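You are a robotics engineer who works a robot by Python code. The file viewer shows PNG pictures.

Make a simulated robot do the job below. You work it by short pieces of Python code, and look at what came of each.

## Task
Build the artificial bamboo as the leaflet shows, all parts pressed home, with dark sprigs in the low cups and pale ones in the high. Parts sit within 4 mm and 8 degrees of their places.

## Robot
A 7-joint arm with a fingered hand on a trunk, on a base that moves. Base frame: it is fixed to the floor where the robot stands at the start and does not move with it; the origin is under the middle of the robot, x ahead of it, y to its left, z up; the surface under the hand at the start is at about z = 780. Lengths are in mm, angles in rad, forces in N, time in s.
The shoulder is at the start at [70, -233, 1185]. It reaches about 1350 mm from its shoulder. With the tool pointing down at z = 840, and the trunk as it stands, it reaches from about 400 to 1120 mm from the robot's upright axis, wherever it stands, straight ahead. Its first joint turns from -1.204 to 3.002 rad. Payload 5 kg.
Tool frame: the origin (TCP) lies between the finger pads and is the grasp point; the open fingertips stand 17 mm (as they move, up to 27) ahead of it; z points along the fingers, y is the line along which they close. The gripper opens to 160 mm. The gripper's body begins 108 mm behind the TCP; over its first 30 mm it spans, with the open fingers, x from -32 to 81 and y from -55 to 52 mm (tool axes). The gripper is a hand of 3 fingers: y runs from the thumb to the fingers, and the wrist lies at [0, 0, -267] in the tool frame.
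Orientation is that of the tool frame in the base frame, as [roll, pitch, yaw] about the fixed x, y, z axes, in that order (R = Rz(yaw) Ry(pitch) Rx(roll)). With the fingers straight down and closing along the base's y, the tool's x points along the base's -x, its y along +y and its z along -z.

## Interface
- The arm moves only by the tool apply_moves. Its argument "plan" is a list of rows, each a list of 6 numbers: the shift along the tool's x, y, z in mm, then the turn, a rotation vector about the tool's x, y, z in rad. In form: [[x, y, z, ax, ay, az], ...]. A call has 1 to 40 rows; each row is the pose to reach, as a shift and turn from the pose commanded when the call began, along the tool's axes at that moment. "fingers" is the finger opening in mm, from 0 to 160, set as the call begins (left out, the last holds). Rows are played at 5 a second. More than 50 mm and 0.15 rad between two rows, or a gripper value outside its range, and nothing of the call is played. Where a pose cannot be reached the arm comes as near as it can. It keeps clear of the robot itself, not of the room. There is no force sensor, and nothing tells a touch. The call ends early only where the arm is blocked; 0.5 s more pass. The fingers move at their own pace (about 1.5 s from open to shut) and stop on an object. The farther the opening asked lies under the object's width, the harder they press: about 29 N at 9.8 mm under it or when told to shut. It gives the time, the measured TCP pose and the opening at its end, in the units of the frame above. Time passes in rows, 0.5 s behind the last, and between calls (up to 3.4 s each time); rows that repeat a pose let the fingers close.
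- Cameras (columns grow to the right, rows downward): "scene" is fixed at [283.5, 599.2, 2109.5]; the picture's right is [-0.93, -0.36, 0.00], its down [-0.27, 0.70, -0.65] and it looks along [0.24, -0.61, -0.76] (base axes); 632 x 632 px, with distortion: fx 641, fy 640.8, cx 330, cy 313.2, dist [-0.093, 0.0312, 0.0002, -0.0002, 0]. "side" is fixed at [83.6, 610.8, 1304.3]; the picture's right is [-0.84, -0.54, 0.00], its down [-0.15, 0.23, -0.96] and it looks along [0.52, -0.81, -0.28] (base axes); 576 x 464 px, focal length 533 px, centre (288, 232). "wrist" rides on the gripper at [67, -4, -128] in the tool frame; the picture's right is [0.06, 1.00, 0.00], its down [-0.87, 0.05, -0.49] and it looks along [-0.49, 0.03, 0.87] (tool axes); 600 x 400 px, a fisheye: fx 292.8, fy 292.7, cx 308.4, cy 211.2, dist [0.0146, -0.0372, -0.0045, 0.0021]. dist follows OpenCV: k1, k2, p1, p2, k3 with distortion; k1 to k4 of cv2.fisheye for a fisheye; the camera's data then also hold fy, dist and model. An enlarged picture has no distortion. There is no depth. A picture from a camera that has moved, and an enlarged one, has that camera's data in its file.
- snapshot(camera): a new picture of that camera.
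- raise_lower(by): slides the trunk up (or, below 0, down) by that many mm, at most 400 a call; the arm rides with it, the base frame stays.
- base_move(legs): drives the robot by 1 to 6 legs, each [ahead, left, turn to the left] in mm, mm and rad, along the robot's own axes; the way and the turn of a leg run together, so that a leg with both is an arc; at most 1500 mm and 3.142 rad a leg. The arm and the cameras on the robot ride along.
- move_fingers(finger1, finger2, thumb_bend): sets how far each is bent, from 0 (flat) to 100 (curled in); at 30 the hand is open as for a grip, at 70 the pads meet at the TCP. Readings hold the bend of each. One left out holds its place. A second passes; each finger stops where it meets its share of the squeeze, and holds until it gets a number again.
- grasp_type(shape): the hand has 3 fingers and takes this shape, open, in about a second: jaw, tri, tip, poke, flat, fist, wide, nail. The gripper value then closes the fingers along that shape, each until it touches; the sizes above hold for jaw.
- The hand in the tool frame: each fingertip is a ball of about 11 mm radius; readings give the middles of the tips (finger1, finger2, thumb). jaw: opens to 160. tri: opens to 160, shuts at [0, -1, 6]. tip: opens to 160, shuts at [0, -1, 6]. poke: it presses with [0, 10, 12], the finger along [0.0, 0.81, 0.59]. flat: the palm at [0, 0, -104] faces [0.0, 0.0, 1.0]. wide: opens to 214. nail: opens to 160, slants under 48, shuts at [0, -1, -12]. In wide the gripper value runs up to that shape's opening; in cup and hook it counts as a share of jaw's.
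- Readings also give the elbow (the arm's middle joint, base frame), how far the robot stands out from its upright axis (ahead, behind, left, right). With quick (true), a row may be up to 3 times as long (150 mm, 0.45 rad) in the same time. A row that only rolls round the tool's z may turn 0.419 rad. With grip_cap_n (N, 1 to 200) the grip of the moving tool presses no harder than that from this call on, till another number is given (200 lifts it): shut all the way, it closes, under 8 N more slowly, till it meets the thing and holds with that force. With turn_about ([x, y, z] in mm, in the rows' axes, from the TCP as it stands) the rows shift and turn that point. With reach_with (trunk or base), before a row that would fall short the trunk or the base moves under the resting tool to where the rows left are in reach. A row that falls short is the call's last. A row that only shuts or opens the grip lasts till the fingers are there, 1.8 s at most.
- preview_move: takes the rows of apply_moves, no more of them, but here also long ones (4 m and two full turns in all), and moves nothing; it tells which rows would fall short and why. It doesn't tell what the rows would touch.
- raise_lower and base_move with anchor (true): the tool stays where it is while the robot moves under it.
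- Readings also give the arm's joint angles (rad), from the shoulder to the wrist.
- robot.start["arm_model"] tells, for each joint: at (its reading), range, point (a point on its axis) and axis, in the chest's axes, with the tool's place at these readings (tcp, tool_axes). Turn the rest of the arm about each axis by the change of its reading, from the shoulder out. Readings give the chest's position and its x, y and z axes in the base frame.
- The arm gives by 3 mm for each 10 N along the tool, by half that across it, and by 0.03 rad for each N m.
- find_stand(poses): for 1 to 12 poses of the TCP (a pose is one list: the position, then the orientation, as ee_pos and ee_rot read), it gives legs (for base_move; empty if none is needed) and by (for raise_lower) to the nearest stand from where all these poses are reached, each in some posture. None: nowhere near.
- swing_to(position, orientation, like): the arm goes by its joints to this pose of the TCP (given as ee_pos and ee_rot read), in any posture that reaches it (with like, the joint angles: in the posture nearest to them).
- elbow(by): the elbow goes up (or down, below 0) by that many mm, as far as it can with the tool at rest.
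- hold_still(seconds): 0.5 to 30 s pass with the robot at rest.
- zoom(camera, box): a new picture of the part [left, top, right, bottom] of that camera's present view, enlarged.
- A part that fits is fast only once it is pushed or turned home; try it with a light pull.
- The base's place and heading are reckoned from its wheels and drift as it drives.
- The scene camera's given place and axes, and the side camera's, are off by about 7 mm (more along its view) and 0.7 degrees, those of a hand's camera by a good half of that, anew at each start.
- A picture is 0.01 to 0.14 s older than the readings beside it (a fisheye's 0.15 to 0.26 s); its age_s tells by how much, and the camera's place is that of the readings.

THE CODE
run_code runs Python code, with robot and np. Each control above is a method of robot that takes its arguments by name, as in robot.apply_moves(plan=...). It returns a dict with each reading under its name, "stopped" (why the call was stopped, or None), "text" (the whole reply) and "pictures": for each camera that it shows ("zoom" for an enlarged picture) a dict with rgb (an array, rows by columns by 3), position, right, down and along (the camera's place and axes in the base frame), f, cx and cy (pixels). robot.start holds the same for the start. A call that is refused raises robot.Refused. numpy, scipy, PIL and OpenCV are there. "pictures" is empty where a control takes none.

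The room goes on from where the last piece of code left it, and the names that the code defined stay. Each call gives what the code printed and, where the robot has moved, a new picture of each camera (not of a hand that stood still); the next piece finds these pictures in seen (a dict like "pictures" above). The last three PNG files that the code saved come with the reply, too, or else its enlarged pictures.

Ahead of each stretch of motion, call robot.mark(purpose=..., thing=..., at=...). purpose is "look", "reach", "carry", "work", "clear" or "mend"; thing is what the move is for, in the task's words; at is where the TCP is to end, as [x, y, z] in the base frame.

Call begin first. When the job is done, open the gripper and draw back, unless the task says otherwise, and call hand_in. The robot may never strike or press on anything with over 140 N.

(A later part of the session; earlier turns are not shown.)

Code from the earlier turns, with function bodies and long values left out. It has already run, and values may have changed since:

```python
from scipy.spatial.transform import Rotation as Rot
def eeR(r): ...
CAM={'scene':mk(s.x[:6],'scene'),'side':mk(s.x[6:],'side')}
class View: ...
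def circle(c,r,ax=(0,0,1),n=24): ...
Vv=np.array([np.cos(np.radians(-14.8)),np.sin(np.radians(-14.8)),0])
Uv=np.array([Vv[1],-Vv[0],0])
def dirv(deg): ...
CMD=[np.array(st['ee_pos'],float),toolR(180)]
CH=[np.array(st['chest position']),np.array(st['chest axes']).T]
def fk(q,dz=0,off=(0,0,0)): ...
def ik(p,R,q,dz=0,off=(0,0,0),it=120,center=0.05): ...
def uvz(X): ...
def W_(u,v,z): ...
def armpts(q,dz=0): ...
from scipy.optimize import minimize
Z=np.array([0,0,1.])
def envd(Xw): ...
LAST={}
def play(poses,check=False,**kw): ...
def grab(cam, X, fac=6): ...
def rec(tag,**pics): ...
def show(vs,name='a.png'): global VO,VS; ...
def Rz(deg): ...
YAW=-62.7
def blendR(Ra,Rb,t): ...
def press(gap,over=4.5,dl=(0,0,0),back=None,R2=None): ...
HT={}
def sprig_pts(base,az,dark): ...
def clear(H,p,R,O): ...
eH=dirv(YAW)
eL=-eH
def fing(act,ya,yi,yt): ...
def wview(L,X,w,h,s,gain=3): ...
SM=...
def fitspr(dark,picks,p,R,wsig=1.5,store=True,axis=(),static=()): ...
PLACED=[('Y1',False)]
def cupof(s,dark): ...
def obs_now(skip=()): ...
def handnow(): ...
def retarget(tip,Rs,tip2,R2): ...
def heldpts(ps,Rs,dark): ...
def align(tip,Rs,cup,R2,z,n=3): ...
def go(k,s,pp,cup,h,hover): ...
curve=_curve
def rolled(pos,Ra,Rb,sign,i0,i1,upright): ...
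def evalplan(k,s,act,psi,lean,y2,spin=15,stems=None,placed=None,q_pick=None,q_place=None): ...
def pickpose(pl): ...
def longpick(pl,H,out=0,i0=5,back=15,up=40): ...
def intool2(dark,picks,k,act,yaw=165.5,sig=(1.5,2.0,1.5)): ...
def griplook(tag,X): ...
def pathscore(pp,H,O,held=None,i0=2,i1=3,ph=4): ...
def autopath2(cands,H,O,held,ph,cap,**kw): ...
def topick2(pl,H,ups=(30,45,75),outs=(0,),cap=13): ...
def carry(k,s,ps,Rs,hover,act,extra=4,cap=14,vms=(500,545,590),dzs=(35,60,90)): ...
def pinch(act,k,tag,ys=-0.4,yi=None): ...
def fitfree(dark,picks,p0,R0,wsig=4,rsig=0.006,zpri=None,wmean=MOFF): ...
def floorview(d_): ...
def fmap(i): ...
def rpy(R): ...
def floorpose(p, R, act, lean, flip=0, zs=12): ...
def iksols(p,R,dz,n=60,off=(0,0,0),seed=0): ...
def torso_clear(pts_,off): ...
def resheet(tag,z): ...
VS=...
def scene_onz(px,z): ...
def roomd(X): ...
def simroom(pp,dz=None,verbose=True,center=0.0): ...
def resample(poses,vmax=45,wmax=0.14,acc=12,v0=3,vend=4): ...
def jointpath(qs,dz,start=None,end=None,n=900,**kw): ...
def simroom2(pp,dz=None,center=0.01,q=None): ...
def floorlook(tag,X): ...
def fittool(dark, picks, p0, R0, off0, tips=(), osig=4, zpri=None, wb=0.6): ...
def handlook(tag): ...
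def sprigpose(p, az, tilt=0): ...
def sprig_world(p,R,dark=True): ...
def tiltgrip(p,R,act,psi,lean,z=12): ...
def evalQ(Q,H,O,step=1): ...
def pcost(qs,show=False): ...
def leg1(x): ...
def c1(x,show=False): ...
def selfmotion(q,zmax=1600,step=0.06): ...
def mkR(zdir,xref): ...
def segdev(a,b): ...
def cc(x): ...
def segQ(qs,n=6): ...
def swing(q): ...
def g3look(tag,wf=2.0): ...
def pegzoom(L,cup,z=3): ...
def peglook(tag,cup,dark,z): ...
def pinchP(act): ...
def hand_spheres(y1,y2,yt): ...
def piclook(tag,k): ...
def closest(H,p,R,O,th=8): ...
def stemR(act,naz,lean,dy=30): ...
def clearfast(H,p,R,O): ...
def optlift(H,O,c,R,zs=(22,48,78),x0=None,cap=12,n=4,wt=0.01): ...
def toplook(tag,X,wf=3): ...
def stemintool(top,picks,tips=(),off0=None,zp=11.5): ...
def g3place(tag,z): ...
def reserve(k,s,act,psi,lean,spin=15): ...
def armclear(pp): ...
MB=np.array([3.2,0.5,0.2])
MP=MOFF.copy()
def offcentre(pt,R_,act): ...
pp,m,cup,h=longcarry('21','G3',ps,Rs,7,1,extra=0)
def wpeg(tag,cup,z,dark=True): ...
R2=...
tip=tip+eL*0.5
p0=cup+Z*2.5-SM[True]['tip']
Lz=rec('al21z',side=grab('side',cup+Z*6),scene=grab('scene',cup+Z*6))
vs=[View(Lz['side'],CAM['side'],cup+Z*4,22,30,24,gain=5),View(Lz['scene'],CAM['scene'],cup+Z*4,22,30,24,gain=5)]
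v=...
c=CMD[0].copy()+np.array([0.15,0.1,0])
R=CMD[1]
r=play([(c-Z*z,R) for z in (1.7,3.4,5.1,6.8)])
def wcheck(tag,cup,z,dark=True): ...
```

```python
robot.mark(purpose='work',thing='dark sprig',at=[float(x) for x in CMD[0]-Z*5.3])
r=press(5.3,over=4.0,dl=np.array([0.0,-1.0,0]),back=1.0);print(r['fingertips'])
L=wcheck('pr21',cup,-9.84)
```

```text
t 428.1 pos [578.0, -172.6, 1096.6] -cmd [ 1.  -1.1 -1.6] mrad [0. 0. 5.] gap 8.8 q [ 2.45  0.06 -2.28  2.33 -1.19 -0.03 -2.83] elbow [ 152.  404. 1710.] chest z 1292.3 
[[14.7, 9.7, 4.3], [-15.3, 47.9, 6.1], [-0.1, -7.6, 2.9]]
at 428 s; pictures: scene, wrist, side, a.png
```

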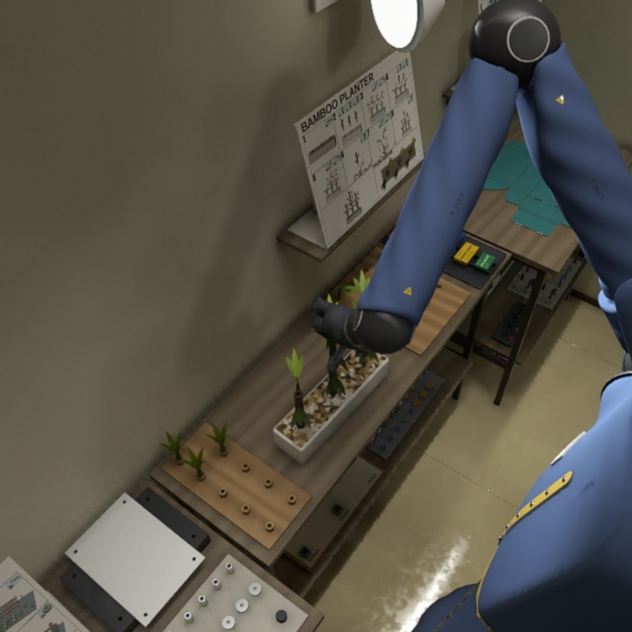

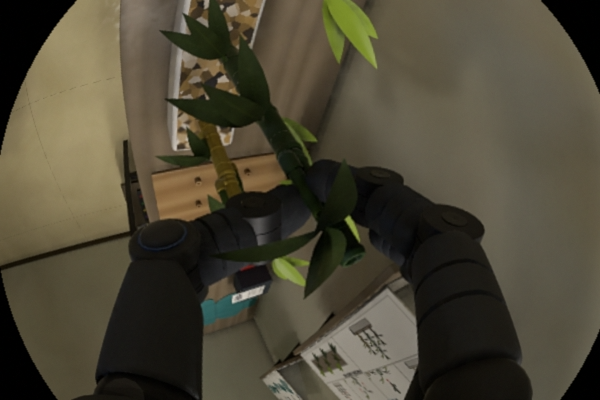

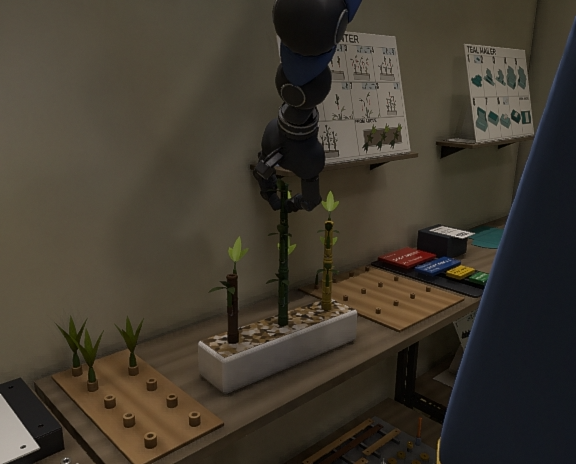

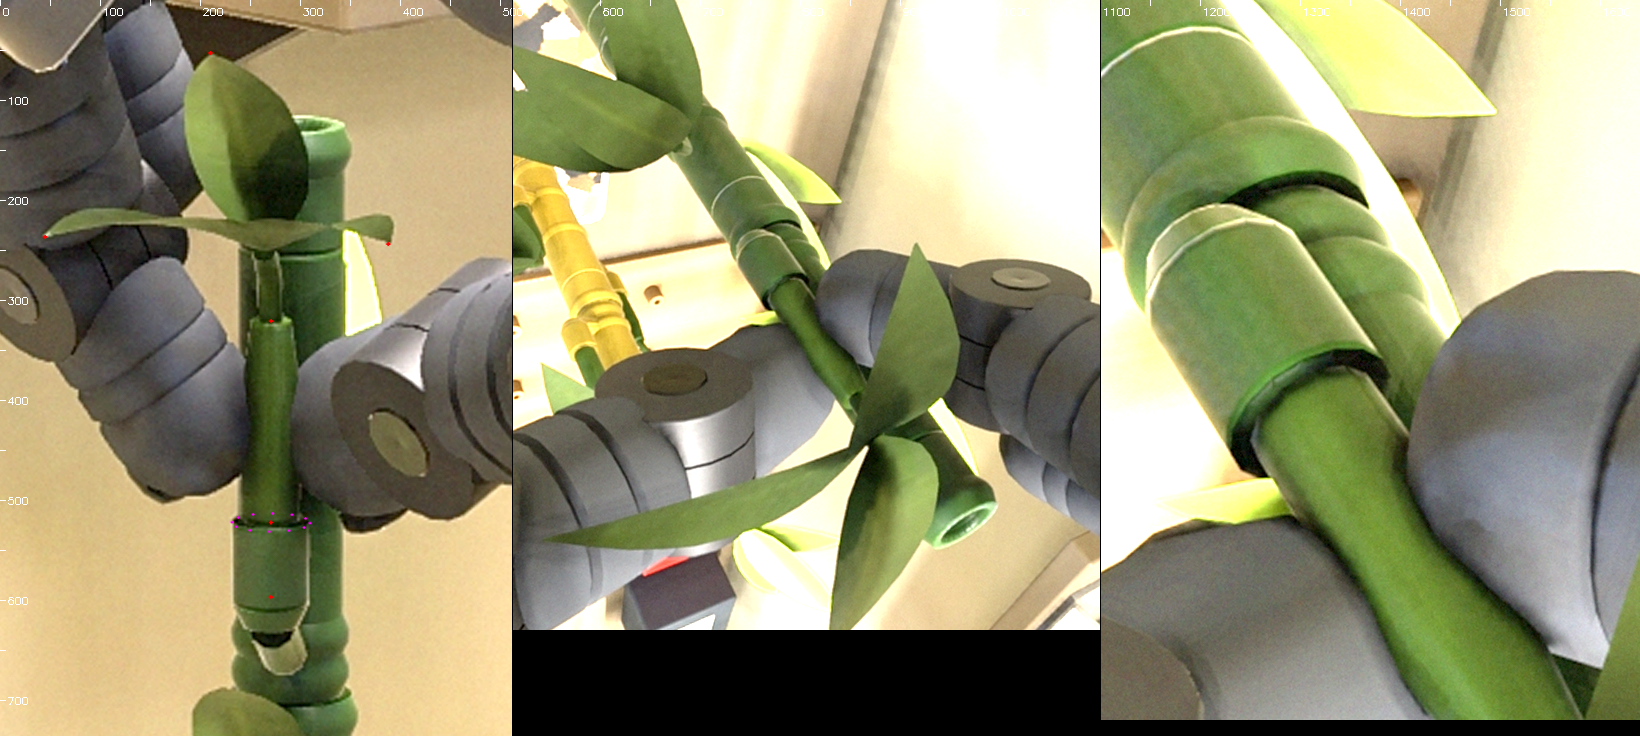

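```python
PLACED.append(('G3',1));dz=LAST['r']['chest position'][2]-CH[0][2]
qp=np.array([1.5,1.2,-1.9,1.5,-0.7,-0.5,-2.4]);qp1=np.array([1.68,1.19,-2.18,1.75,-0.32,-0.12,0.78])
for a in ((1,-62,34,46),(1,-58,36,46),(1,-54,36,46),(1,-62,31,46),(1,-58,32,46)): evalplan('20','G3',*a,q_pick=qp1,spin=17)
print()
for a in ((-1,66,42,46),(-1,70,40,46),(-1,72,42,46),(-1,75,38,46),(-1,70,45,46)): evalplan('20','G3',*a,q_pick=qp,spin=17)
```

```text
act 1 psi -62 lean 34 y2 46 | pick nb 130.0 own 7.3 env 23 board 13 arm 18 j7 0.69 | place 2.2 open 7.4 env 23 arm 18 err 0 marg 0.34 [ 2.16  0.52 -2.23  1.69 -1.12  1.06 -0.73]
act 1 psi -58 lean 36 y2 46 | pick nb 133.9 own 6.0 env 27 board 13 arm 23 j7 0.61 | place 2.2 open 7.3 env 22 arm 17 err 0 marg 0.29 [ 2.18  0.47 -2.28  1.66 -1.12  1.13 -0.83]
act 1 psi -54 lean 36 y2 46 | pick nb 138.5 own 4.7 env 28 board 13 arm 16 j7 0.54 | place 2.1 open 7.3 env 31 arm 25 err 0 marg 0.24 [ 2.19  0.43 -2.32  1.65 -1.13  1.15 -0.92]
act 1 psi -62 lean 31 y2 46 | pick nb 131.0 own 7.4 env 15 board 13 arm 4 j7 0.71 | place 2.1 open 7.6 env 35 arm 30 err 0 marg 0.34 [ 2.18  0.52 -2.22  1.72 -1.12  1.01 -0.71]
act 1 psi -58 lean 32 y2 46 | pick nb 134.8 own 6.1 env 16 board 13 arm 4 j7 0.63 | place 2.1 open 7.5 env 36 arm 31 err 0 marg 0.31 [ 2.19  0.48 -2.26  1.7  -1.13  1.05 -0.8 ]

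act -1 psi 66 lean 42 y2 46 | pick nb -31.1 own 8.2 env 24 board 13 arm 12 j7 -2.47 | place 2.4 open 7.3 env 30 arm 29 err 0 marg 0.44 [ 1.95  0.84 -1.88  1.83 -1.03  0.87  1.54]
act -1 psi 70 lean 40 y2 46 | pick nb -18.5 own 9.0 env 21 board 13 arm 16 j7 -2.60 | place 2.4 open 7.4 env 25 arm 24 err 0 marg 0.42 [ 1.99  0.8  -1.93  1.82 -1.05  0.89  1.46]
act -1 psi 72 lean 42 y2 46 | pick nb -17.1 own 8.9 env 21 board 13 arm 27 j7 -2.67 | place 2.4 open 7.4 env 14 arm 13 err 0 marg 0.42 [ 1.99  0.79 -1.95  1.79 -1.05  0.94  1.42]
act -1 psi 75 lean 38 y2 46 | pick nb -2.6 own 8.8 env 17 board 13 arm 20 j7 -2.74 | place 2.4 open 7.6 env 20 arm 19 err 0 marg 0.40 [ 2.04  0.75 -2.    1.8  -1.07  0.92  1.36]
act -1 psi 70 lean 45 y2 46 | pick nb -21.7 own 9.0 env 23 board 13 arm 32 j7 -2.62 | place 2.5 open 7.3 env 10 arm 9 err 0 marg 0.43 [ 1.95  0.82 -1.92  1.79 -1.03  0.95  1.45]
at 428 s; pictures: none, as the robot has not moved
```

```python
robot.mark(purpose='clear',thing='dark sprig',at=[float(x) for x in CMD[0]+Z*70])
fing(1,17.5,None,17.5)
L=wcheck('rel21',cup,-9.84)
pl=('20','G3',0,0,1,-58,35.5,46);evalplan('20','G3',*pl[4:],q_pick=qp1,spin=17);H=handnow()
MOFF=MB.copy()
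pp=longpick(pl,H,0,5,9,42);O=obs_now(['20'])
print('hand',[round(clear(H,p+MOFF,R_,O)) for p,R_ in pp],'\nenv',[round((envd(p+MOFF+H[:,:3]@R_.T)-H[:,3]).min()) for p,R_ in pp])
mm,cl,em,Q,el=simroom2(pp,center=0.01);print(mm,em,[round((envd(S)-r_)[:15].min()) for S,r_,_,_ in (armpts(q,dz) for q in Q)],Q[-1].round(2))
```

```text
tips [[15.7, 18.6, 6.3], [-15.3, 47.9, 6.1], [-0.2, -19.7, 3.7]] [66.0, 52.0, 65.0] 27.0 None
act 1 psi -58 lean 35 y2 46 | pick nb 134.0 own 6.0 env 26 board 13 arm 20 j7 0.61 | place 2.2 open 7.3 env 24 arm 19 err 0 marg 0.29 [ 2.18  0.47 -2.28  1.67 -1.12  1.12 -0.83]
rows 33 hand 5.2 at 0 env 14 at 29
sim end q [ 1.8   1.03 -2.34  1.69 -0.37  0.07  0.74] min margin 0.0 arm clearance 11
own [7.4, 7.8, 2.6, 6.1, 6.6, 6.9] max turn 0.31
hand [5, 8, 15, 26, 32, 39, 55, 78, 104, 114, 112, 111, 110, 104, 93, 82, 72, 72, 80, 94, 81, 60, 37, 36, 46, 63, 83, 104, 122, 130, 134, 138, 140] 
env [148, 149, 153, 155, 149, 135, 123, 116, 112, 114, 115, 117, 114, 109, 105, 96, 76, 57, 47, 42, 44, 56, 62, 59, 61, 55, 45, 31, 16, 12, 19, 25, 24]
0.0033907723763269004 1.018627149138919e-12 [223, 229, 240, 248, 249, 245, 243, 240, 232, 216, 201, 173, 145, 113, 94, 88, 91, 101, 117, 138, 155, 146, 131, 114, 95, 76, 55, 33, 15, 11, 16, 19, 21] [ 1.59  1.1  -1.99  1.68 -0.54  0.03  0.64]
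at 429 s; pictures: scene, wrist, side, a.png
```

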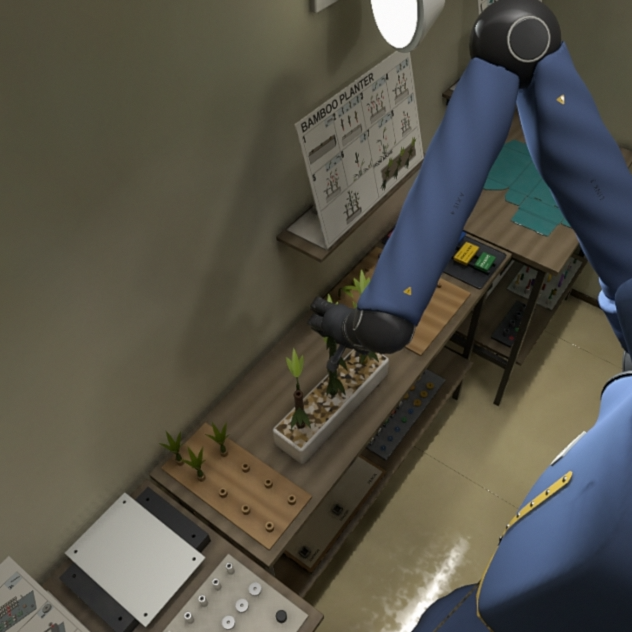

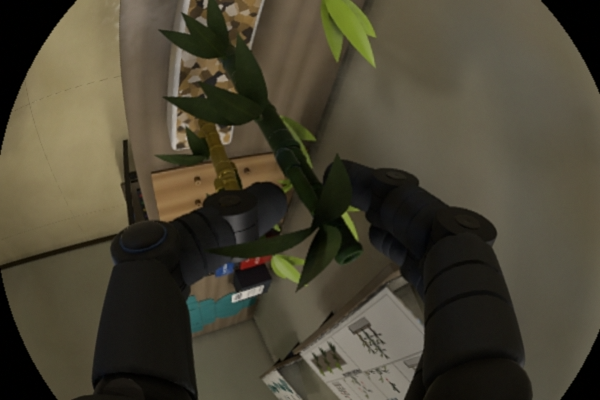

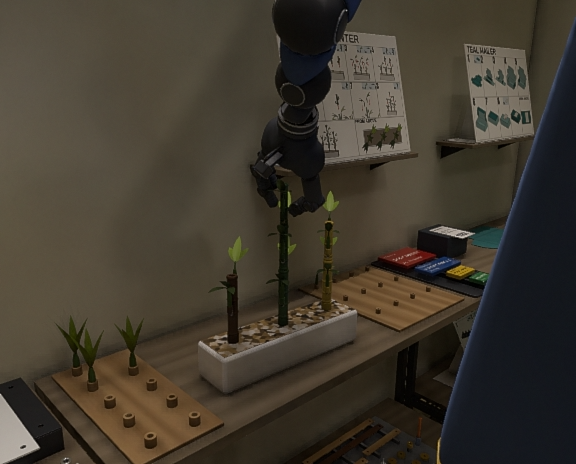

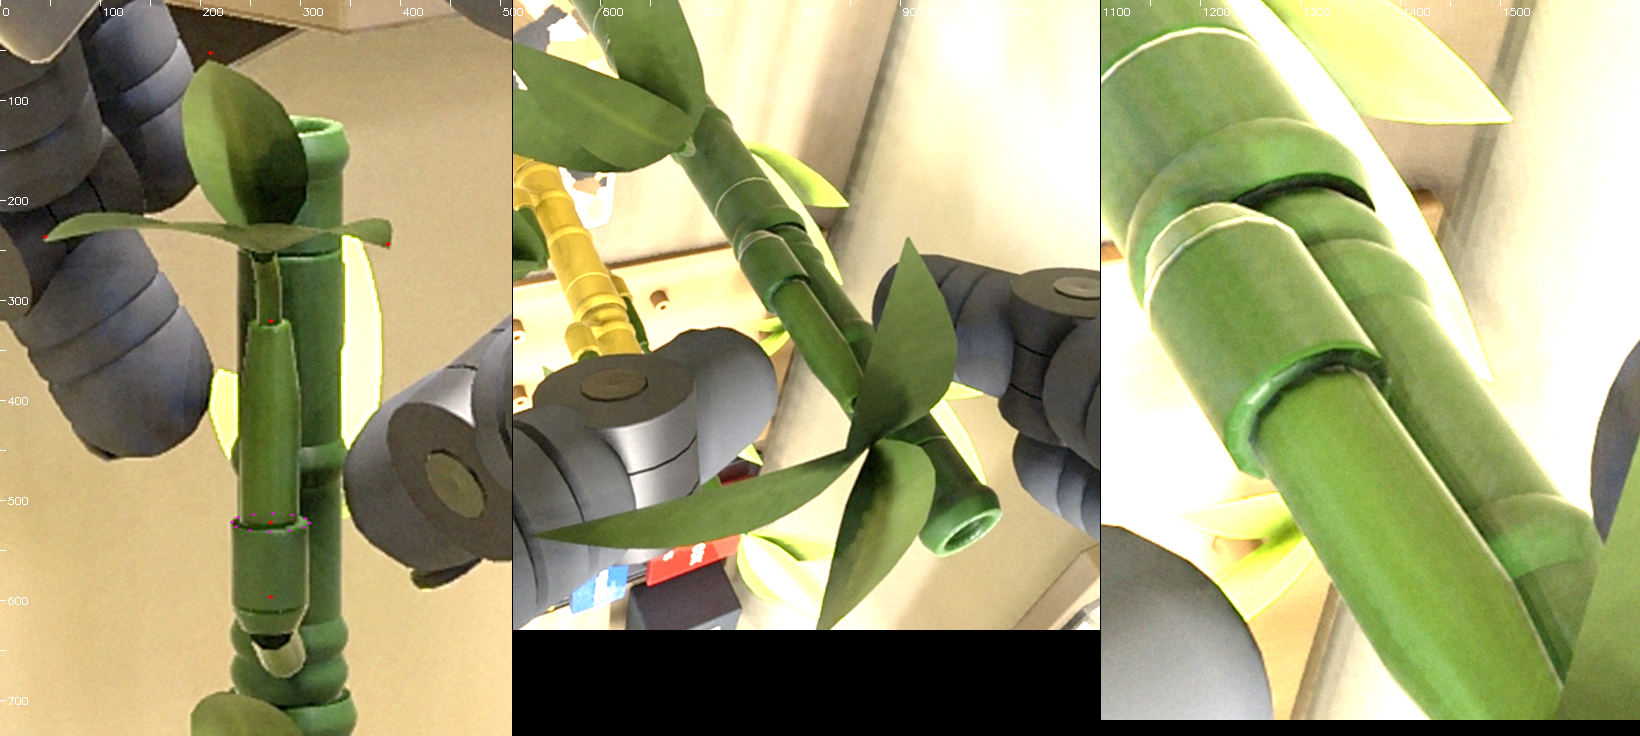

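```python
g,Rg=pickpose(pl);own=np.vstack(sprig_pts(HT['20'],165,False));H=handnow()
Hwr=np.vstack([H,[[0,0,-267,50],[0,0,-225,45]]])
def optapp(g,Rg,H,own,x0,n=4,capo=8,cape=24,far=None):
    def poses(x):
        x=x.reshape(-1,6);return [(g,Rg)]+[(g+a[0]*Uv+a[1]*Vv+a[2]*Z,Rot.from_rotvec(np.radians(a[3:6])).as_matrix()@Rg) for a in x]
    def cl(x):
        W=poses(x);F=[(a[0]+(b[0]-a[0])*t+MOFF,blendR(a[1],b[1],t)) for a,b in zip(W,W[1:]) for t in np.linspace(0,1,n+1)[1:]]
        return np.array([clearfast(H,p,R,own) for p,R in F]),np.array([(envd(p+Hwr[:,:3]@R.T)-Hwr[:,3]).min() for p,R in F])
    def f(x):
        a,b=cl(x);X=x.reshape(-1,6);d=np.diff(np.vstack([np.zeros(6),X]),axis=0)
        return (np.maximum(0,capo-a)**3).sum()*0.3+(np.maximum(0,cape-b)**2).sum()*0.1+0.002*(d[:,:3]**2).sum()+0.01*(d[:,3:]**2).sum()+0.01*((X[-1,:3]-far)**2).sum()
    s=minimize(f,x0,method='L-BFGS-B',options=dict(maxfun=2500,eps=0.05));a,b=cl(s.x);print(round(s.fun,1),s.x.reshape(-1,6).round().tolist(),'\n',a.round(1),'\n',b.round());return poses(s.x)[1:]
app=optapp(g,Rg,H,own,np.array([0,-3,22,0,0,0, 0,-14,45,0,0,0, 0,-50,75,0,0,0, -5,-110,100,0,0,0.]),far=np.array([-5,-115,105]))
```

```text
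14.6 [[0.0, 1.0, 35.0, -1.0, -5.0, -2.0], [-3.0, -32.0, 60.0, -1.0, -5.0, -3.0], [-4.0, -70.0, 80.0, -1.0, -5.0, -3.0], [-5.0, -108.0, 101.0, -1.0, -5.0, -3.0]] 
 [ 7.2  7.5  7.4  9.   7.7  8.8  8.2  7.9  8.4 10.5 13.5 17.1 22.7 30.4 39.3 48.8] 
 [24. 24. 24. 24. 30. 36. 41. 44. 50. 57. 64. 71. 74. 77. 81. 85.]
at 429 s; pictures: none, as the robot has not moved
```

```python
c=CMD[0].copy();R=CMD[1];cu=uvz(c);gu=uvz(g);zc=c[2]+95;Ra=app[1][1]
way=[c+Z*22,c+Z*70,W_(150,610,zc),W_(265,608,zc-15),W_(gu[0]-5,635,1020),app[3][0],app[2][0],app[1][0],app[0][0],g]
pos=[p for p,_ in curve([(w,R) for w in way],rad=[12,35,60,60,60,25,20,14,12],v0=3,vend=3,vmax=27,acc=7)]
i1=int(np.argmin([np.linalg.norm(p-app[3][0]) for p in pos]))
pp=rolled(pos,R,Ra,1,5,i1+1,0.75)
pp=[(p,R_ if np.linalg.norm(p-g)>35 else blendR(Rg,Ra,np.linalg.norm(p-g)/35)) for p,R_ in pp]
O=obs_now(['20']);print(len(pp),'max turn',max(np.linalg.norm(Rot.from_matrix(a[1].T@b[1]).as_rotvec()) for a,b in zip(pp,pp[1:])).round(2))
hc=[round(clear(H,p+MOFF,R_,O)) for p,R_ in pp];oc=[round(clear(H,p+MOFF,R_,own),1) for p,R_ in pp[-10:]];ec=[round((envd(p+MOFF+Hwr[:,:3]@R_.T)-Hwr[:,3]).min()) for p,R_ in pp]
print('hand',hc,'\nown',oc,'\nenv',ec)
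mm,cl,em,Q,el=simroom2(pp,center=0.01);ac=[round((envd(S)-r_)[:15].min()) for S,r_,_,_ in (armpts(q,dz) for q in Q)];print(mm,em,ac,Q[-1].round(2))
assert len(pp)<=40 and min(oc)>5 and min(ec)>18 and min(ac)>17 and min(hc[3:])>20
robot.mark(purpose='reach',thing='pale sprig',at=[float(v) for v in g])
r=play(pp,check=True,quick=True);print(r['fingertips'])
L=piclook('pick20','20')
```

```text
34 max turn 0.34
hand [5, 8, 12, 22, 30, 33, 44, 65, 91, 110, 112, 107, 103, 95, 85, 76, 67, 69, 81, 73, 51, 35, 32, 47, 54, 67, 86, 102, 114, 122, 129, 134, 138, 140] 
own [46.3, 24.0, 12.3, 8.1, 8.7, 7.9, 7.3, 7.3, 7.0, 6.9] 
env [148, 149, 152, 155, 153, 144, 130, 120, 116, 117, 116, 116, 116, 115, 111, 93, 71, 57, 54, 55, 66, 87, 91, 91, 83, 74, 61, 46, 39, 30, 24, 24, 24, 24]
0.03747398416800474 7.66645720489033e-13 [222, 228, 237, 245, 249, 247, 243, 240, 231, 216, 199, 170, 147, 117, 100, 96, 103, 118, 140, 170, 181, 170, 156, 140, 122, 100, 76, 56, 42, 33, 28, 25, 22, 21] [ 1.6   1.1  -2.01  1.68 -0.54  0.03  0.64]
t 436.5 pos [709.2, -522.9, 819.3] -cmd [-0.5 -0.2 -0.6] mrad [3. 0. 0.] gap 26.7 q [ 1.68  1.09 -2.11  1.71 -0.5   0.03  0.67] elbow [ 629.  307. 1306.] chest z 1293.0 
[[15.7, 18.6, 6.3], [-15.3, 47.9, 6.1], [-0.2, -19.7, 3.7]]
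at 436 s; pictures: scene, wrist, side, a.png
```

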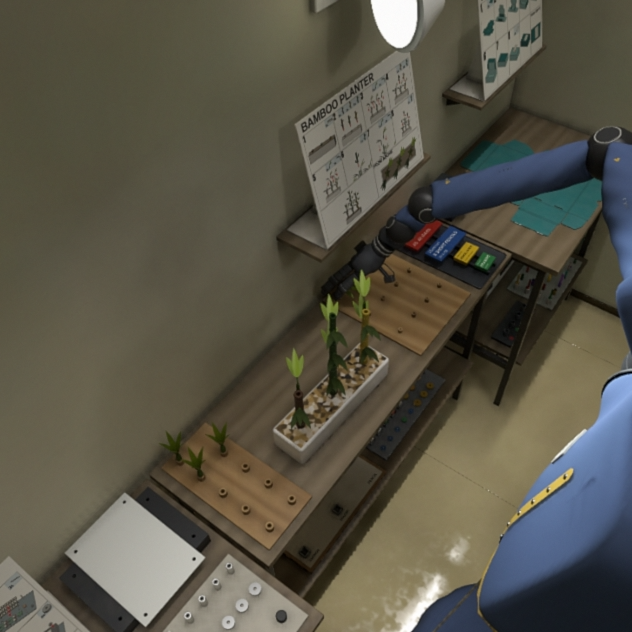

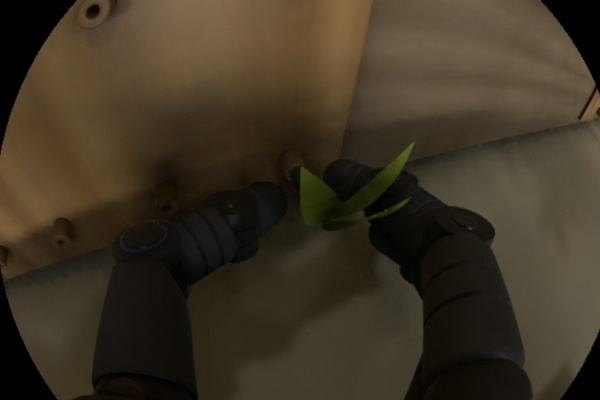

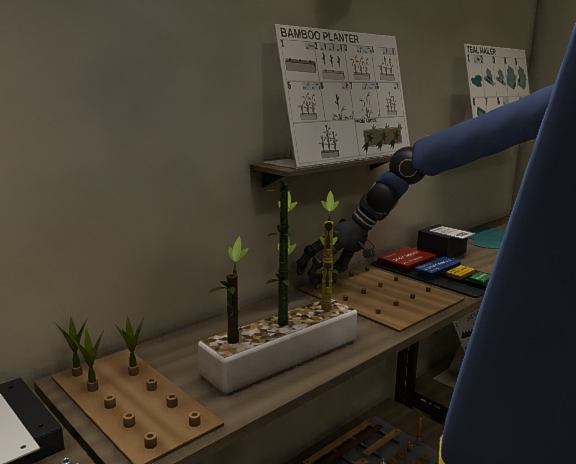

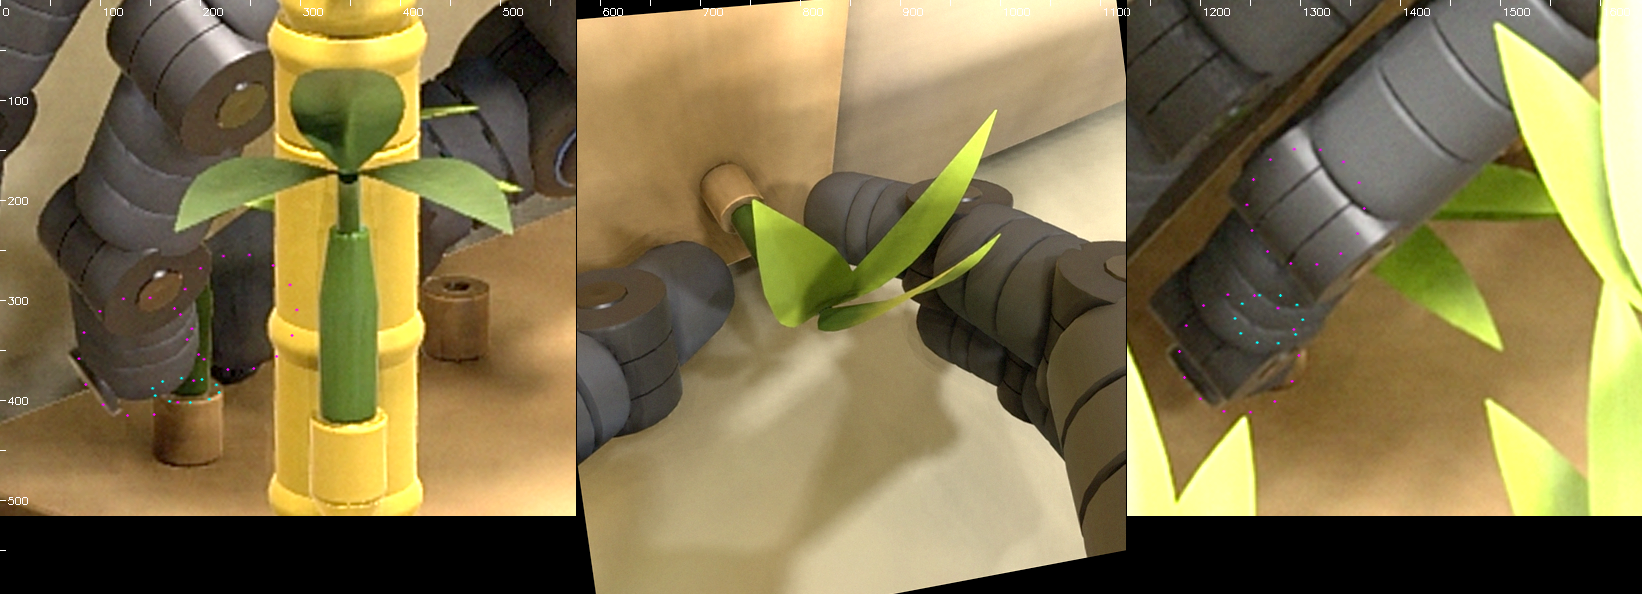

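```python
pt,p_,R_,ho=intool2(False,{'L':[(1502,351),(996,110)],'R':[(524,189),(753,199)],'M':[(480,109),(1000,234)],'sh':[(189,391),(744,211)]},'20',1,sig=(2.5,2.5,1.5))
Rt=eeR(LAST['r']);wv=dirv(165-58-90);print(pinchP(1),'offset along w',(Rt@(pt-pinchP(1)))@wv)
```

```text
res [ 0.2 -0.3  0.4 -0.4  0.1  0.8  0.1  0.3 -0.6 -0.3 -0.3 -0.   0.3  0.  -0.1  0.6] sprig-HT [-1.1  0.4  0.1] yaw 165.3 tilt (x,y) deg [-1.   0.2] hand offset [4.3 0.7 2.1] 
   in tool [ 7.4 -0.8  3. ] world offset from pinch centre [-1.3  0.2 -1.1]
[ 5.8 -0.3  2.7] offset along w -1.1734692678146075
at 436 s; pictures: none, as the robot has not moved
```

```python
d=Rt@(pt-pinchP(1))+wv*2.05;d[2]=-0.3;print(d)
play([(CMD[0]+d,CMD[1])])
L=pinch(1,'20','pin20')
```

```text
[ 0.66  0.83 -0.3 ]
t 437.0 pos [712.1, -521.4, 818.6] -cmd [ 1.8  0.5 -1. ] mrad [ 2. -2.  2.] gap 26.7 q [ 1.68  1.09 -2.11  1.7  -0.5   0.03  0.68] elbow [ 624.  310. 1303.] chest z 1293.0 
{'finger1': 74.0, 'thumb_bend': 71.45} [[15.4, 9.6, 3.2], [-15.3, 47.9, 6.1], [0.2, -9.9, 4.8]] [71.0, 52.0, 70.0] sum 19.5
at 438 s; pictures: scene, wrist, side, a.png
```

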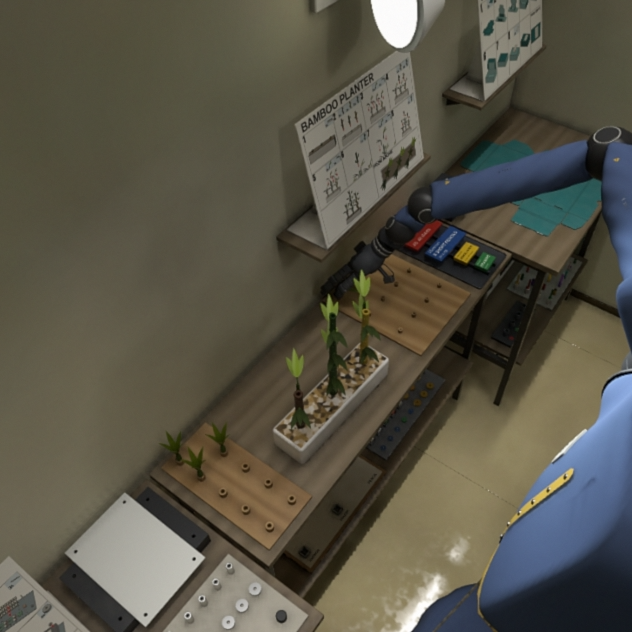

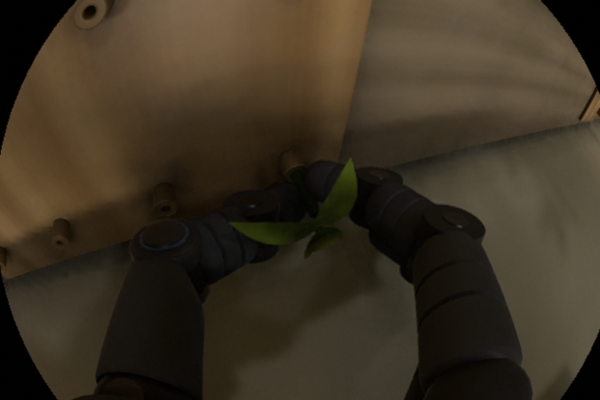

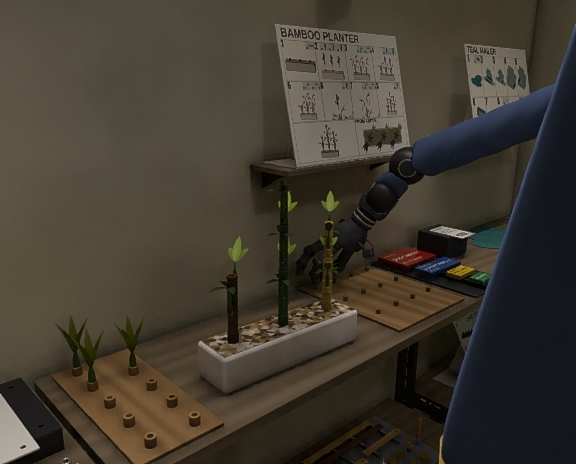

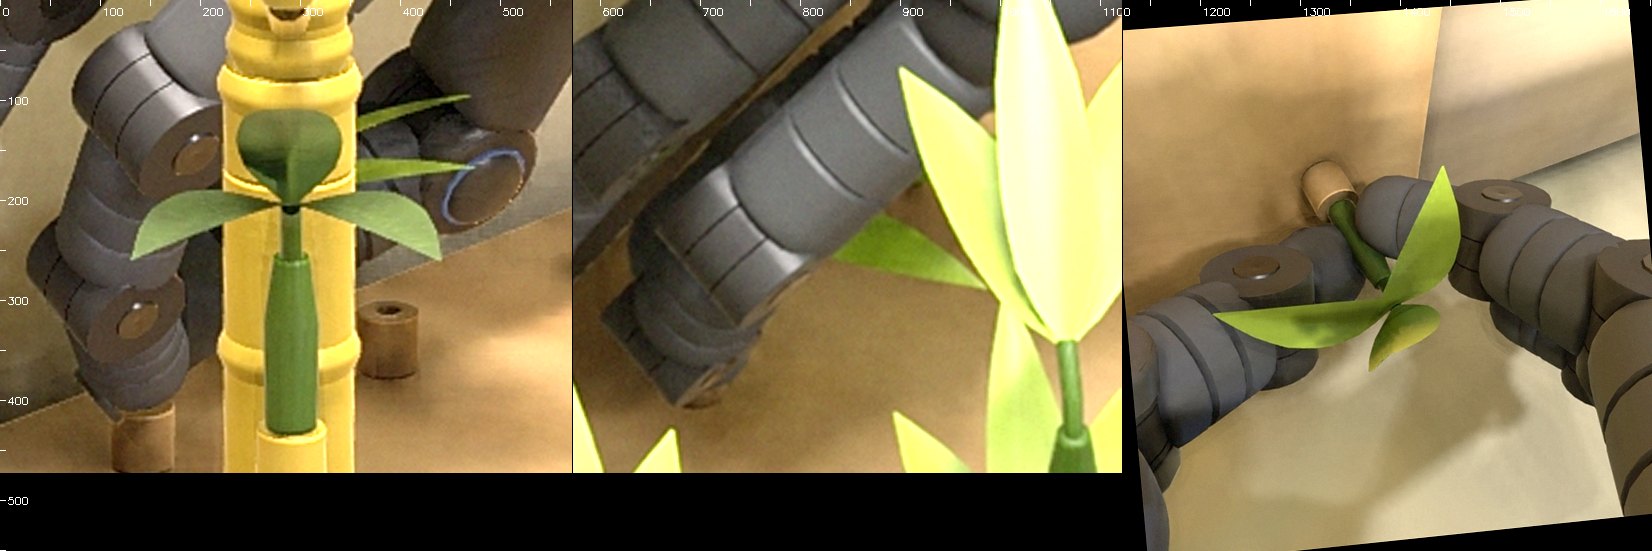

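```python
pt,p_,R_,ho=intool2(False,{'L':[(1443,166)],'R':[(475,167),(1214,314)],'M':[(471,96),(1370,371)],'sh':[(1340,208)],'top':[(1382,281)]},'20',1,yaw=185,sig=(2.5,2.5,1.5))
offcentre(pt,R_,1)
MOFF=MP.copy();dz=LAST['r']['chest position'][2]-CH[0][2]
Rl=eeR(LAST['r']).T@R_;Rs=CMD[1]@Rl;ps=CMD[0]+MOFF+CMD[1]@pt-Rs@[0,0,12];tip=ps+Rs@SM[False]['tip']
cup=cupof('G3',0);H=handnow();Hwr=np.vstack([H,[[0,0,-267,50],[0,0,-225,45]]]);O=obs_now(['20']);held=heldpts(ps,Rs,False)
for ex in (0,2,4):
    h,Rh=retarget(tip,Rs,cup+Z*7,Rz(YAW+ex));hs=h-Z*16.5
    q,e,m_,pts_=ik(hs,Rh,np.array([2.18,0.47,-2.28,1.67,-1.12,1.12,-0.83]),dz,it=40,center=0.02);S,r_,_,_=armpts(q,dz)
    print(ex,closest(H,hs+MOFF,Rh,O),'env',[round((envd(p+MOFF+Hwr[:,:3]@Rh.T)-Hwr[:,3]).min()) for p in (hs,h,h+Z*30)],'arm',(envd(S)-r_)[:20].round(),'wrist',uvz(pts_[5]).round(),q.round(2))
```

```text
res [-0.5  1.7 -0.5  0.8 -3.4  0.6  0.6 -0.6  4.  -2.8  0.4 -0.8  0.6  0.3] sprig-HT [-0.3  0.3  0.5] yaw -172.3 tilt (x,y) deg [ 0.1 -0.6] hand offset [4.  0.1 1.1] 
   in tool [ 7.2 -0.7  0.5] world offset from pinch centre [-2.4 -0.3  1. ]
mid [ 6.1  -0.05  2.7 ] off-centre -2.3 dir world [0.93 0.37 0.  ] along 0.3 axial 1.0 axis in tool [-0.44  0.39 -0.81]
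0 [(0, 4.3, [0.0, 0.0, -3.0], 5.0), (20, 4.5, [0.0, 0.0, -3.0], 5.0)] env [11, 13, 18] arm [469. 374. 282. 192. 109. 122.  70.  64. 106.  52.  64.  51.  37.  24.  12.  17.  34.  50.  67.  78.] wrist [ 124.  766. 1338.] [ 2.15  0.54 -2.21  1.7  -1.11  1.06 -0.7 ]
2 [(0, 4.3, [0.0, 0.0, -3.0], 5.0), (20, 4.5, [0.0, 0.0, -3.0], 5.0)] env [13, 15, 20] arm [468. 373. 279. 189. 104. 117.  67.  65. 104.  54.  66.  52.  39.  26.  14.  19.  36.  52.  68.  78.] wrist [ 120.  768. 1338.] [ 2.16  0.52 -2.23  1.69 -1.11  1.08 -0.74]
4 [(0, 4.3, [0.0, 0.0, -3.0], 5.0), (20, 4.5, [0.0, 0.0, -3.0], 5.0)] env [16, 18, 22] arm [467. 372. 277. 186.  99. 112.  65.  67. 102.  57.  69.  55.  41.  29.  17.  22.  38.  54.  70.  79.] wrist [ 115.  771. 1338.] [ 2.16  0.5  -2.25  1.68 -1.11  1.09 -0.78]
at 438 s; pictures: none, as the robot has not moved
```

```python
r=LAST['r'];q=np.array(r['joint angles']);p,Rq,pts,_=fk(q,dz);t0=np.array(r['ee_pos']);Rt=eeR(r);Wc=t0+MB+Rt@[0,0,-267]
print(pts[4]-pts[5],pts[6]-pts[5],Wc-pts[5])
vs=[]
for cam in('side','scene'):
    v=View(grab(cam,Wc,4),CAM[cam],Wc,200,200,2.6,gain=3)
    v.dots(circle(Wc,45,Wc-v.C[0],30),(255,0,255),1);v.dots(circle(pts[4]+MB,50,Wc-v.C[0],30),(0,255,255),1);vs.append(v)
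edge=np.array([W_(175,748+(z-1125)*0.25,z) for z in np.arange(1130,1421,15)])
for cam in('side','scene'):
    X=W_(175,800,1320);v=View(grab(cam,X,4),CAM[cam],X,120,230,2.26,gain=2);v.dots(edge,(255,0,0),1);vs.append(v)
show(vs)
```

```text
[-51.91 -18.71  76.36] [ 29.7   12.45 -44.59] [ 7.77 -5.55 -8.93]
at 438 s; pictures: a.png
```

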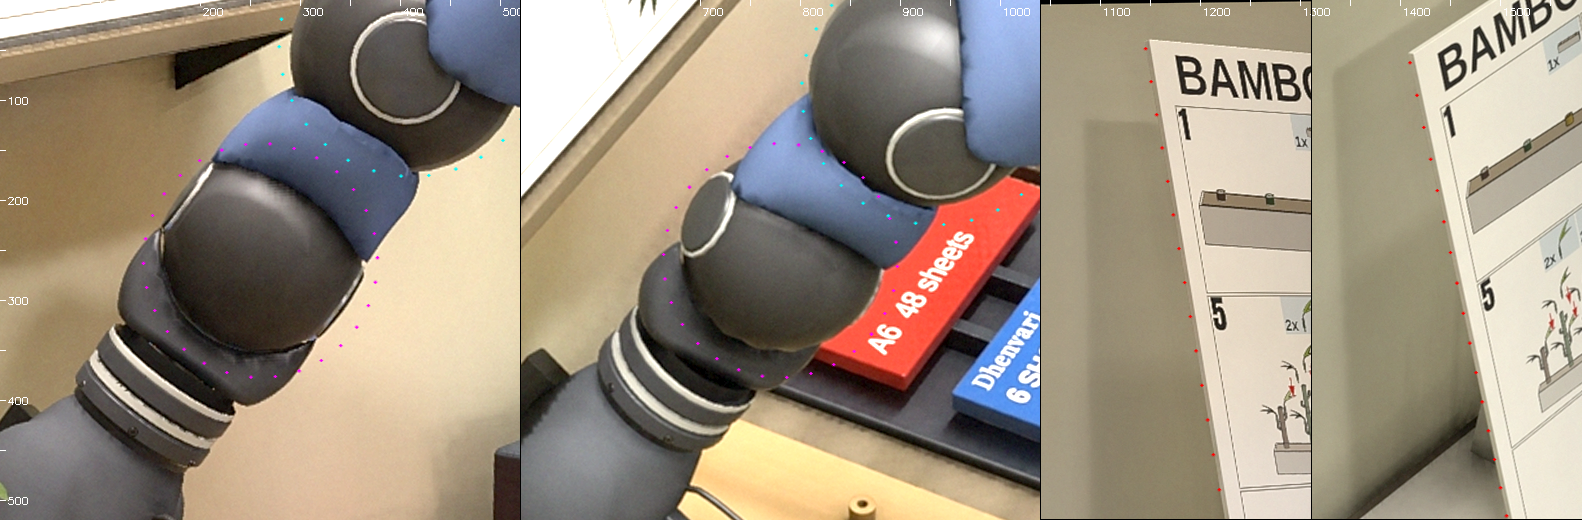

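```python
h,Rh=retarget(tip,Rs,cup+Z*8+eH*1.5,Rz(YAW+2));c=CMD[0].copy();R=CMD[1];cu=uvz(c);hu=uvz(h);Ra=Rot.from_rotvec(np.radians([-1,-5,-3])).as_matrix()@R
Hwr=np.vstack([H,[[0,0,-267,43],[0,0,-225,40]]])
best=None
for zc in (1180,1200):
  for vm in (570,600):
    for fr1,fr2 in ((0.3,0.75),(0.45,0.9),(0.2,0.6)):
      for dv in (25,45):
        way=[(c+Z*22,R),(c+Z*58-Vv*25,Ra),(W_(cu[0]-5,680,945),Ra),(W_(275,vm,1090),blendR(Ra,Rh,fr1)),(W_(140,vm,zc),blendR(Ra,Rh,fr2)),(W_(hu[0]-5,hu[1]-dv,zc),Rh),(h+Z*18,Rh),(h,Rh)]
        pq=curve(way,rad=[8,22,50,70,50,25,12],v0=3,vend=3,wmax=0.14)
        if len(pq)>40: continue
        ec=min((envd(p+MOFF+Hwr[:,:3]@R_.T)-Hwr[:,3]).min() for p,R_ in pq)
        sc=min(pathscore(pq,H,O,held,i0=2,i1=4,ph=4),14)*1.5+min(ec,22)-len(pq)
        if best is None or sc>best[0]: best=(sc,pq,(zc,vm,fr1,fr2,dv))
pp=best[1];print(best[0],best[2],len(pp))
print('hand',[round(clear(H,p+MOFF,R_,O)) for p,R_ in pp],'\nheld',[round(clear(held,p+MOFF,R_,O)) for p,R_ in pp],'\nenv',[round((envd(p+MOFF+Hwr[:,:3]@R_.T)-Hwr[:,3]).min()) for p,R_ in pp])
mm,cl,em,Q,el=simroom2(pp,center=0.01);ac=[round((envd(S)-r_)[:15].min()) for S,r_,_,_ in (armpts(q,dz) for q in Q)];print(mm,em,ac,Q[-1].round(2))
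print([(p-c).round().tolist() for p,_ in pp[:4]])
```

```text
-4.6793847609503345 (1180, 600, 0.45, 0.9, 45) 33
hand [138, 131, 117, 97, 73, 60, 54, 46, 42, 41, 34, 31, 37, 47, 58, 58, 56, 57, 60, 64, 74, 86, 97, 96, 93, 77, 55, 43, 35, 23, 18, 12, 9] 
held [192, 179, 159, 134, 115, 105, 98, 96, 96, 91, 85, 83, 82, 77, 73, 70, 68, 65, 63, 67, 74, 83, 91, 98, 101, 87, 62, 45, 32, 18, 15, 12, 6] 
env [22, 15, 36, 58, 71, 81, 87, 86, 89, 93, 101, 101, 92, 87, 85, 84, 82, 78, 75, 74, 76, 71, 62, 56, 54, 51, 49, 52, 53, 41, 26, 21, 20]
0.07751269767459745 8.677011765623938e-13 [16, 14, 34, 66, 98, 124, 142, 154, 157, 160, 162, 165, 168, 167, 160, 153, 136, 106, 76, 51, 38, 38, 42, 37, 37, 43, 45, 49, 49, 36, 21, 16, 15] [ 2.15  0.53 -2.18  1.67 -1.2   1.08 -0.79]
[[0.0, 0.0, 9.0], [-4.0, 1.0, 27.0], [-18.0, 5.0, 48.0], [-46.0, 13.0, 72.0]]
at 438 s; pictures: none, as the robot has not moved
```

```python
L=go('20','G3',pp,cup,h,8)
```

```text
t 445.4 pos [604.2, -202.3, 1139.9] -cmd [ 0.  -0.5  1.1] mrad [ 3.  0. -3.] gap 9.3 q [ 2.14  0.55 -2.13  1.7  -1.23  1.06 -0.77] elbow [ 415.  451. 1540.] chest z 1292.6 
[[15.4, 10.0, 2.7], [-15.3, 47.9, 6.1], [0.1, -9.0, 4.6]]
at 445 s; pictures: scene, wrist, side, a.png
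```

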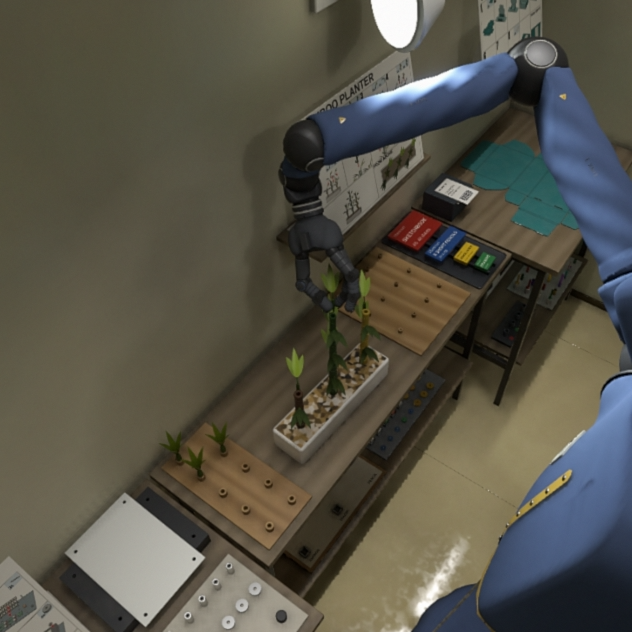

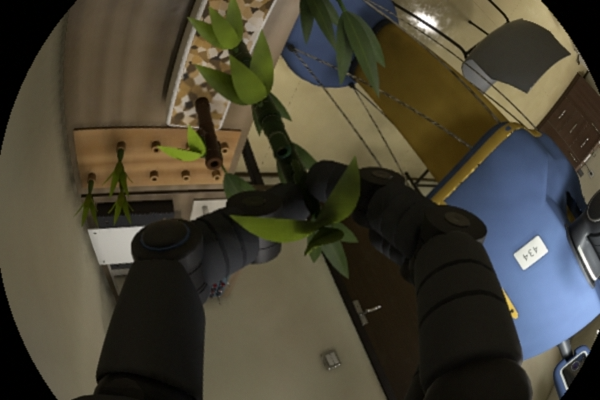

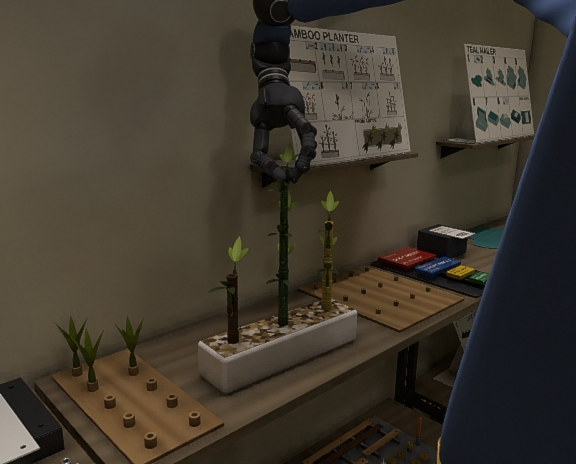

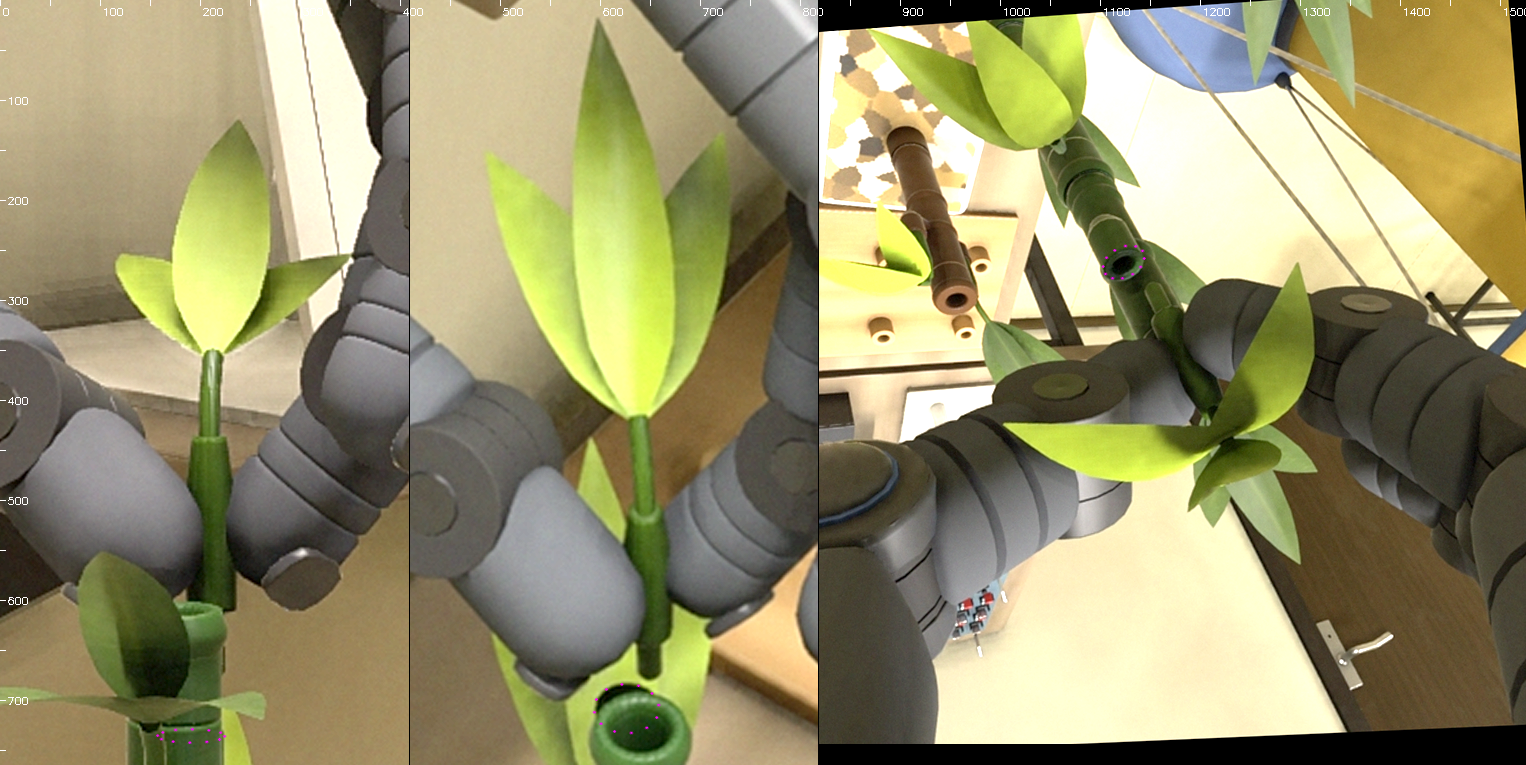

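```python
p0=cup+Z*8-SM[False]['tip']
p2,R2=fitspr(False,{'tip':[(650,670),(1155,289)],'top':[(210,440),(645,517)],'R':[(119,255),(486,152),(1004,423)],'M':[(239,120),(598,17),(1189,511)],'L':[(351,254),(723,133),(1298,262)]},p0,Rz(YAW),wsig=3,store=False,static=[(cup,(1123,263))])
tip=p2+R2@SM[False]['tip'];print('tip-cup',tip-cup)
for ex in (0,2):
    hh,Rh=retarget(tip,R2,cup+Z*2,Rz(YAW+ex));print(ex,[round((envd(p+MOFF+Hwr[:,:3]@Rh.T)-Hwr[:,3]).min()) for p in (hh,hh-Z*12)],round((envd(CMD[0]+MOFF+Hwr[:,:3]@CMD[1].T)-Hwr[:,3]).min()),closest(handnow(),hh-Z*11.5+MOFF,Rh,obs_now()))
```

```text
res {'top3': [0.2, -2.3], 'R6': [-1.5, 1.5], 'M8': [-0.5, 1.5], 'M9': [6.7, -7.7]} wrist shift [-0.8  0.3  0.6]
   tip [ 601.76 -207.63 1115.45] +- [0.2  0.25 0.21] yaw -62.0 tilt (x,y) deg [ 1.8 -0.9]
tip-cup [-3.79 -0.47 10.02]
0 [24, 22] 20 [(0, 1.0, [0.0, 0.0, -3.0], 5.0), (20, 4.6, [0.0, 0.0, -3.0], 5.0)]
2 [27, 25] 20 [(0, 1.0, [0.0, 0.0, -3.0], 5.0), (20, 4.6, [0.0, 0.0, -3.0], 5.0)]
at 445 s; pictures: none, as the robot has not moved
```

```python
r=play(align(tip,R2,cup,Rz(YAW+0.5),2.0,4));print(r['fingertips'])
def hcheck(tag,cup,z):
    L=peglook(tag,cup,False,z);L2=rec(tag+'z',wrist=grab('wrist',cup+Z*(z+6),6));vs=list(VS);show([vs[0],vs[1],vs[3],wview(L2,cup+Z*(z+6),28,36,18,5)]);return L
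L=hcheck('al20',cup,2.0)
```

```text
t 446.6 pos [606.4, -200.7, 1131.1] -cmd [-0.8  0.3  0.3] mrad [-1.  2. -1.] gap 9.3 q [ 2.13  0.56 -2.12  1.71 -1.21  1.02 -0.75] elbow [ 418.  450. 1540.] chest z 1292.6 
[[15.4, 10.0, 2.7], [-15.3, 47.9, 6.1], [0.1, -9.0, 4.6]]
at 447 s; pictures: scene, wrist, side, a.png
```

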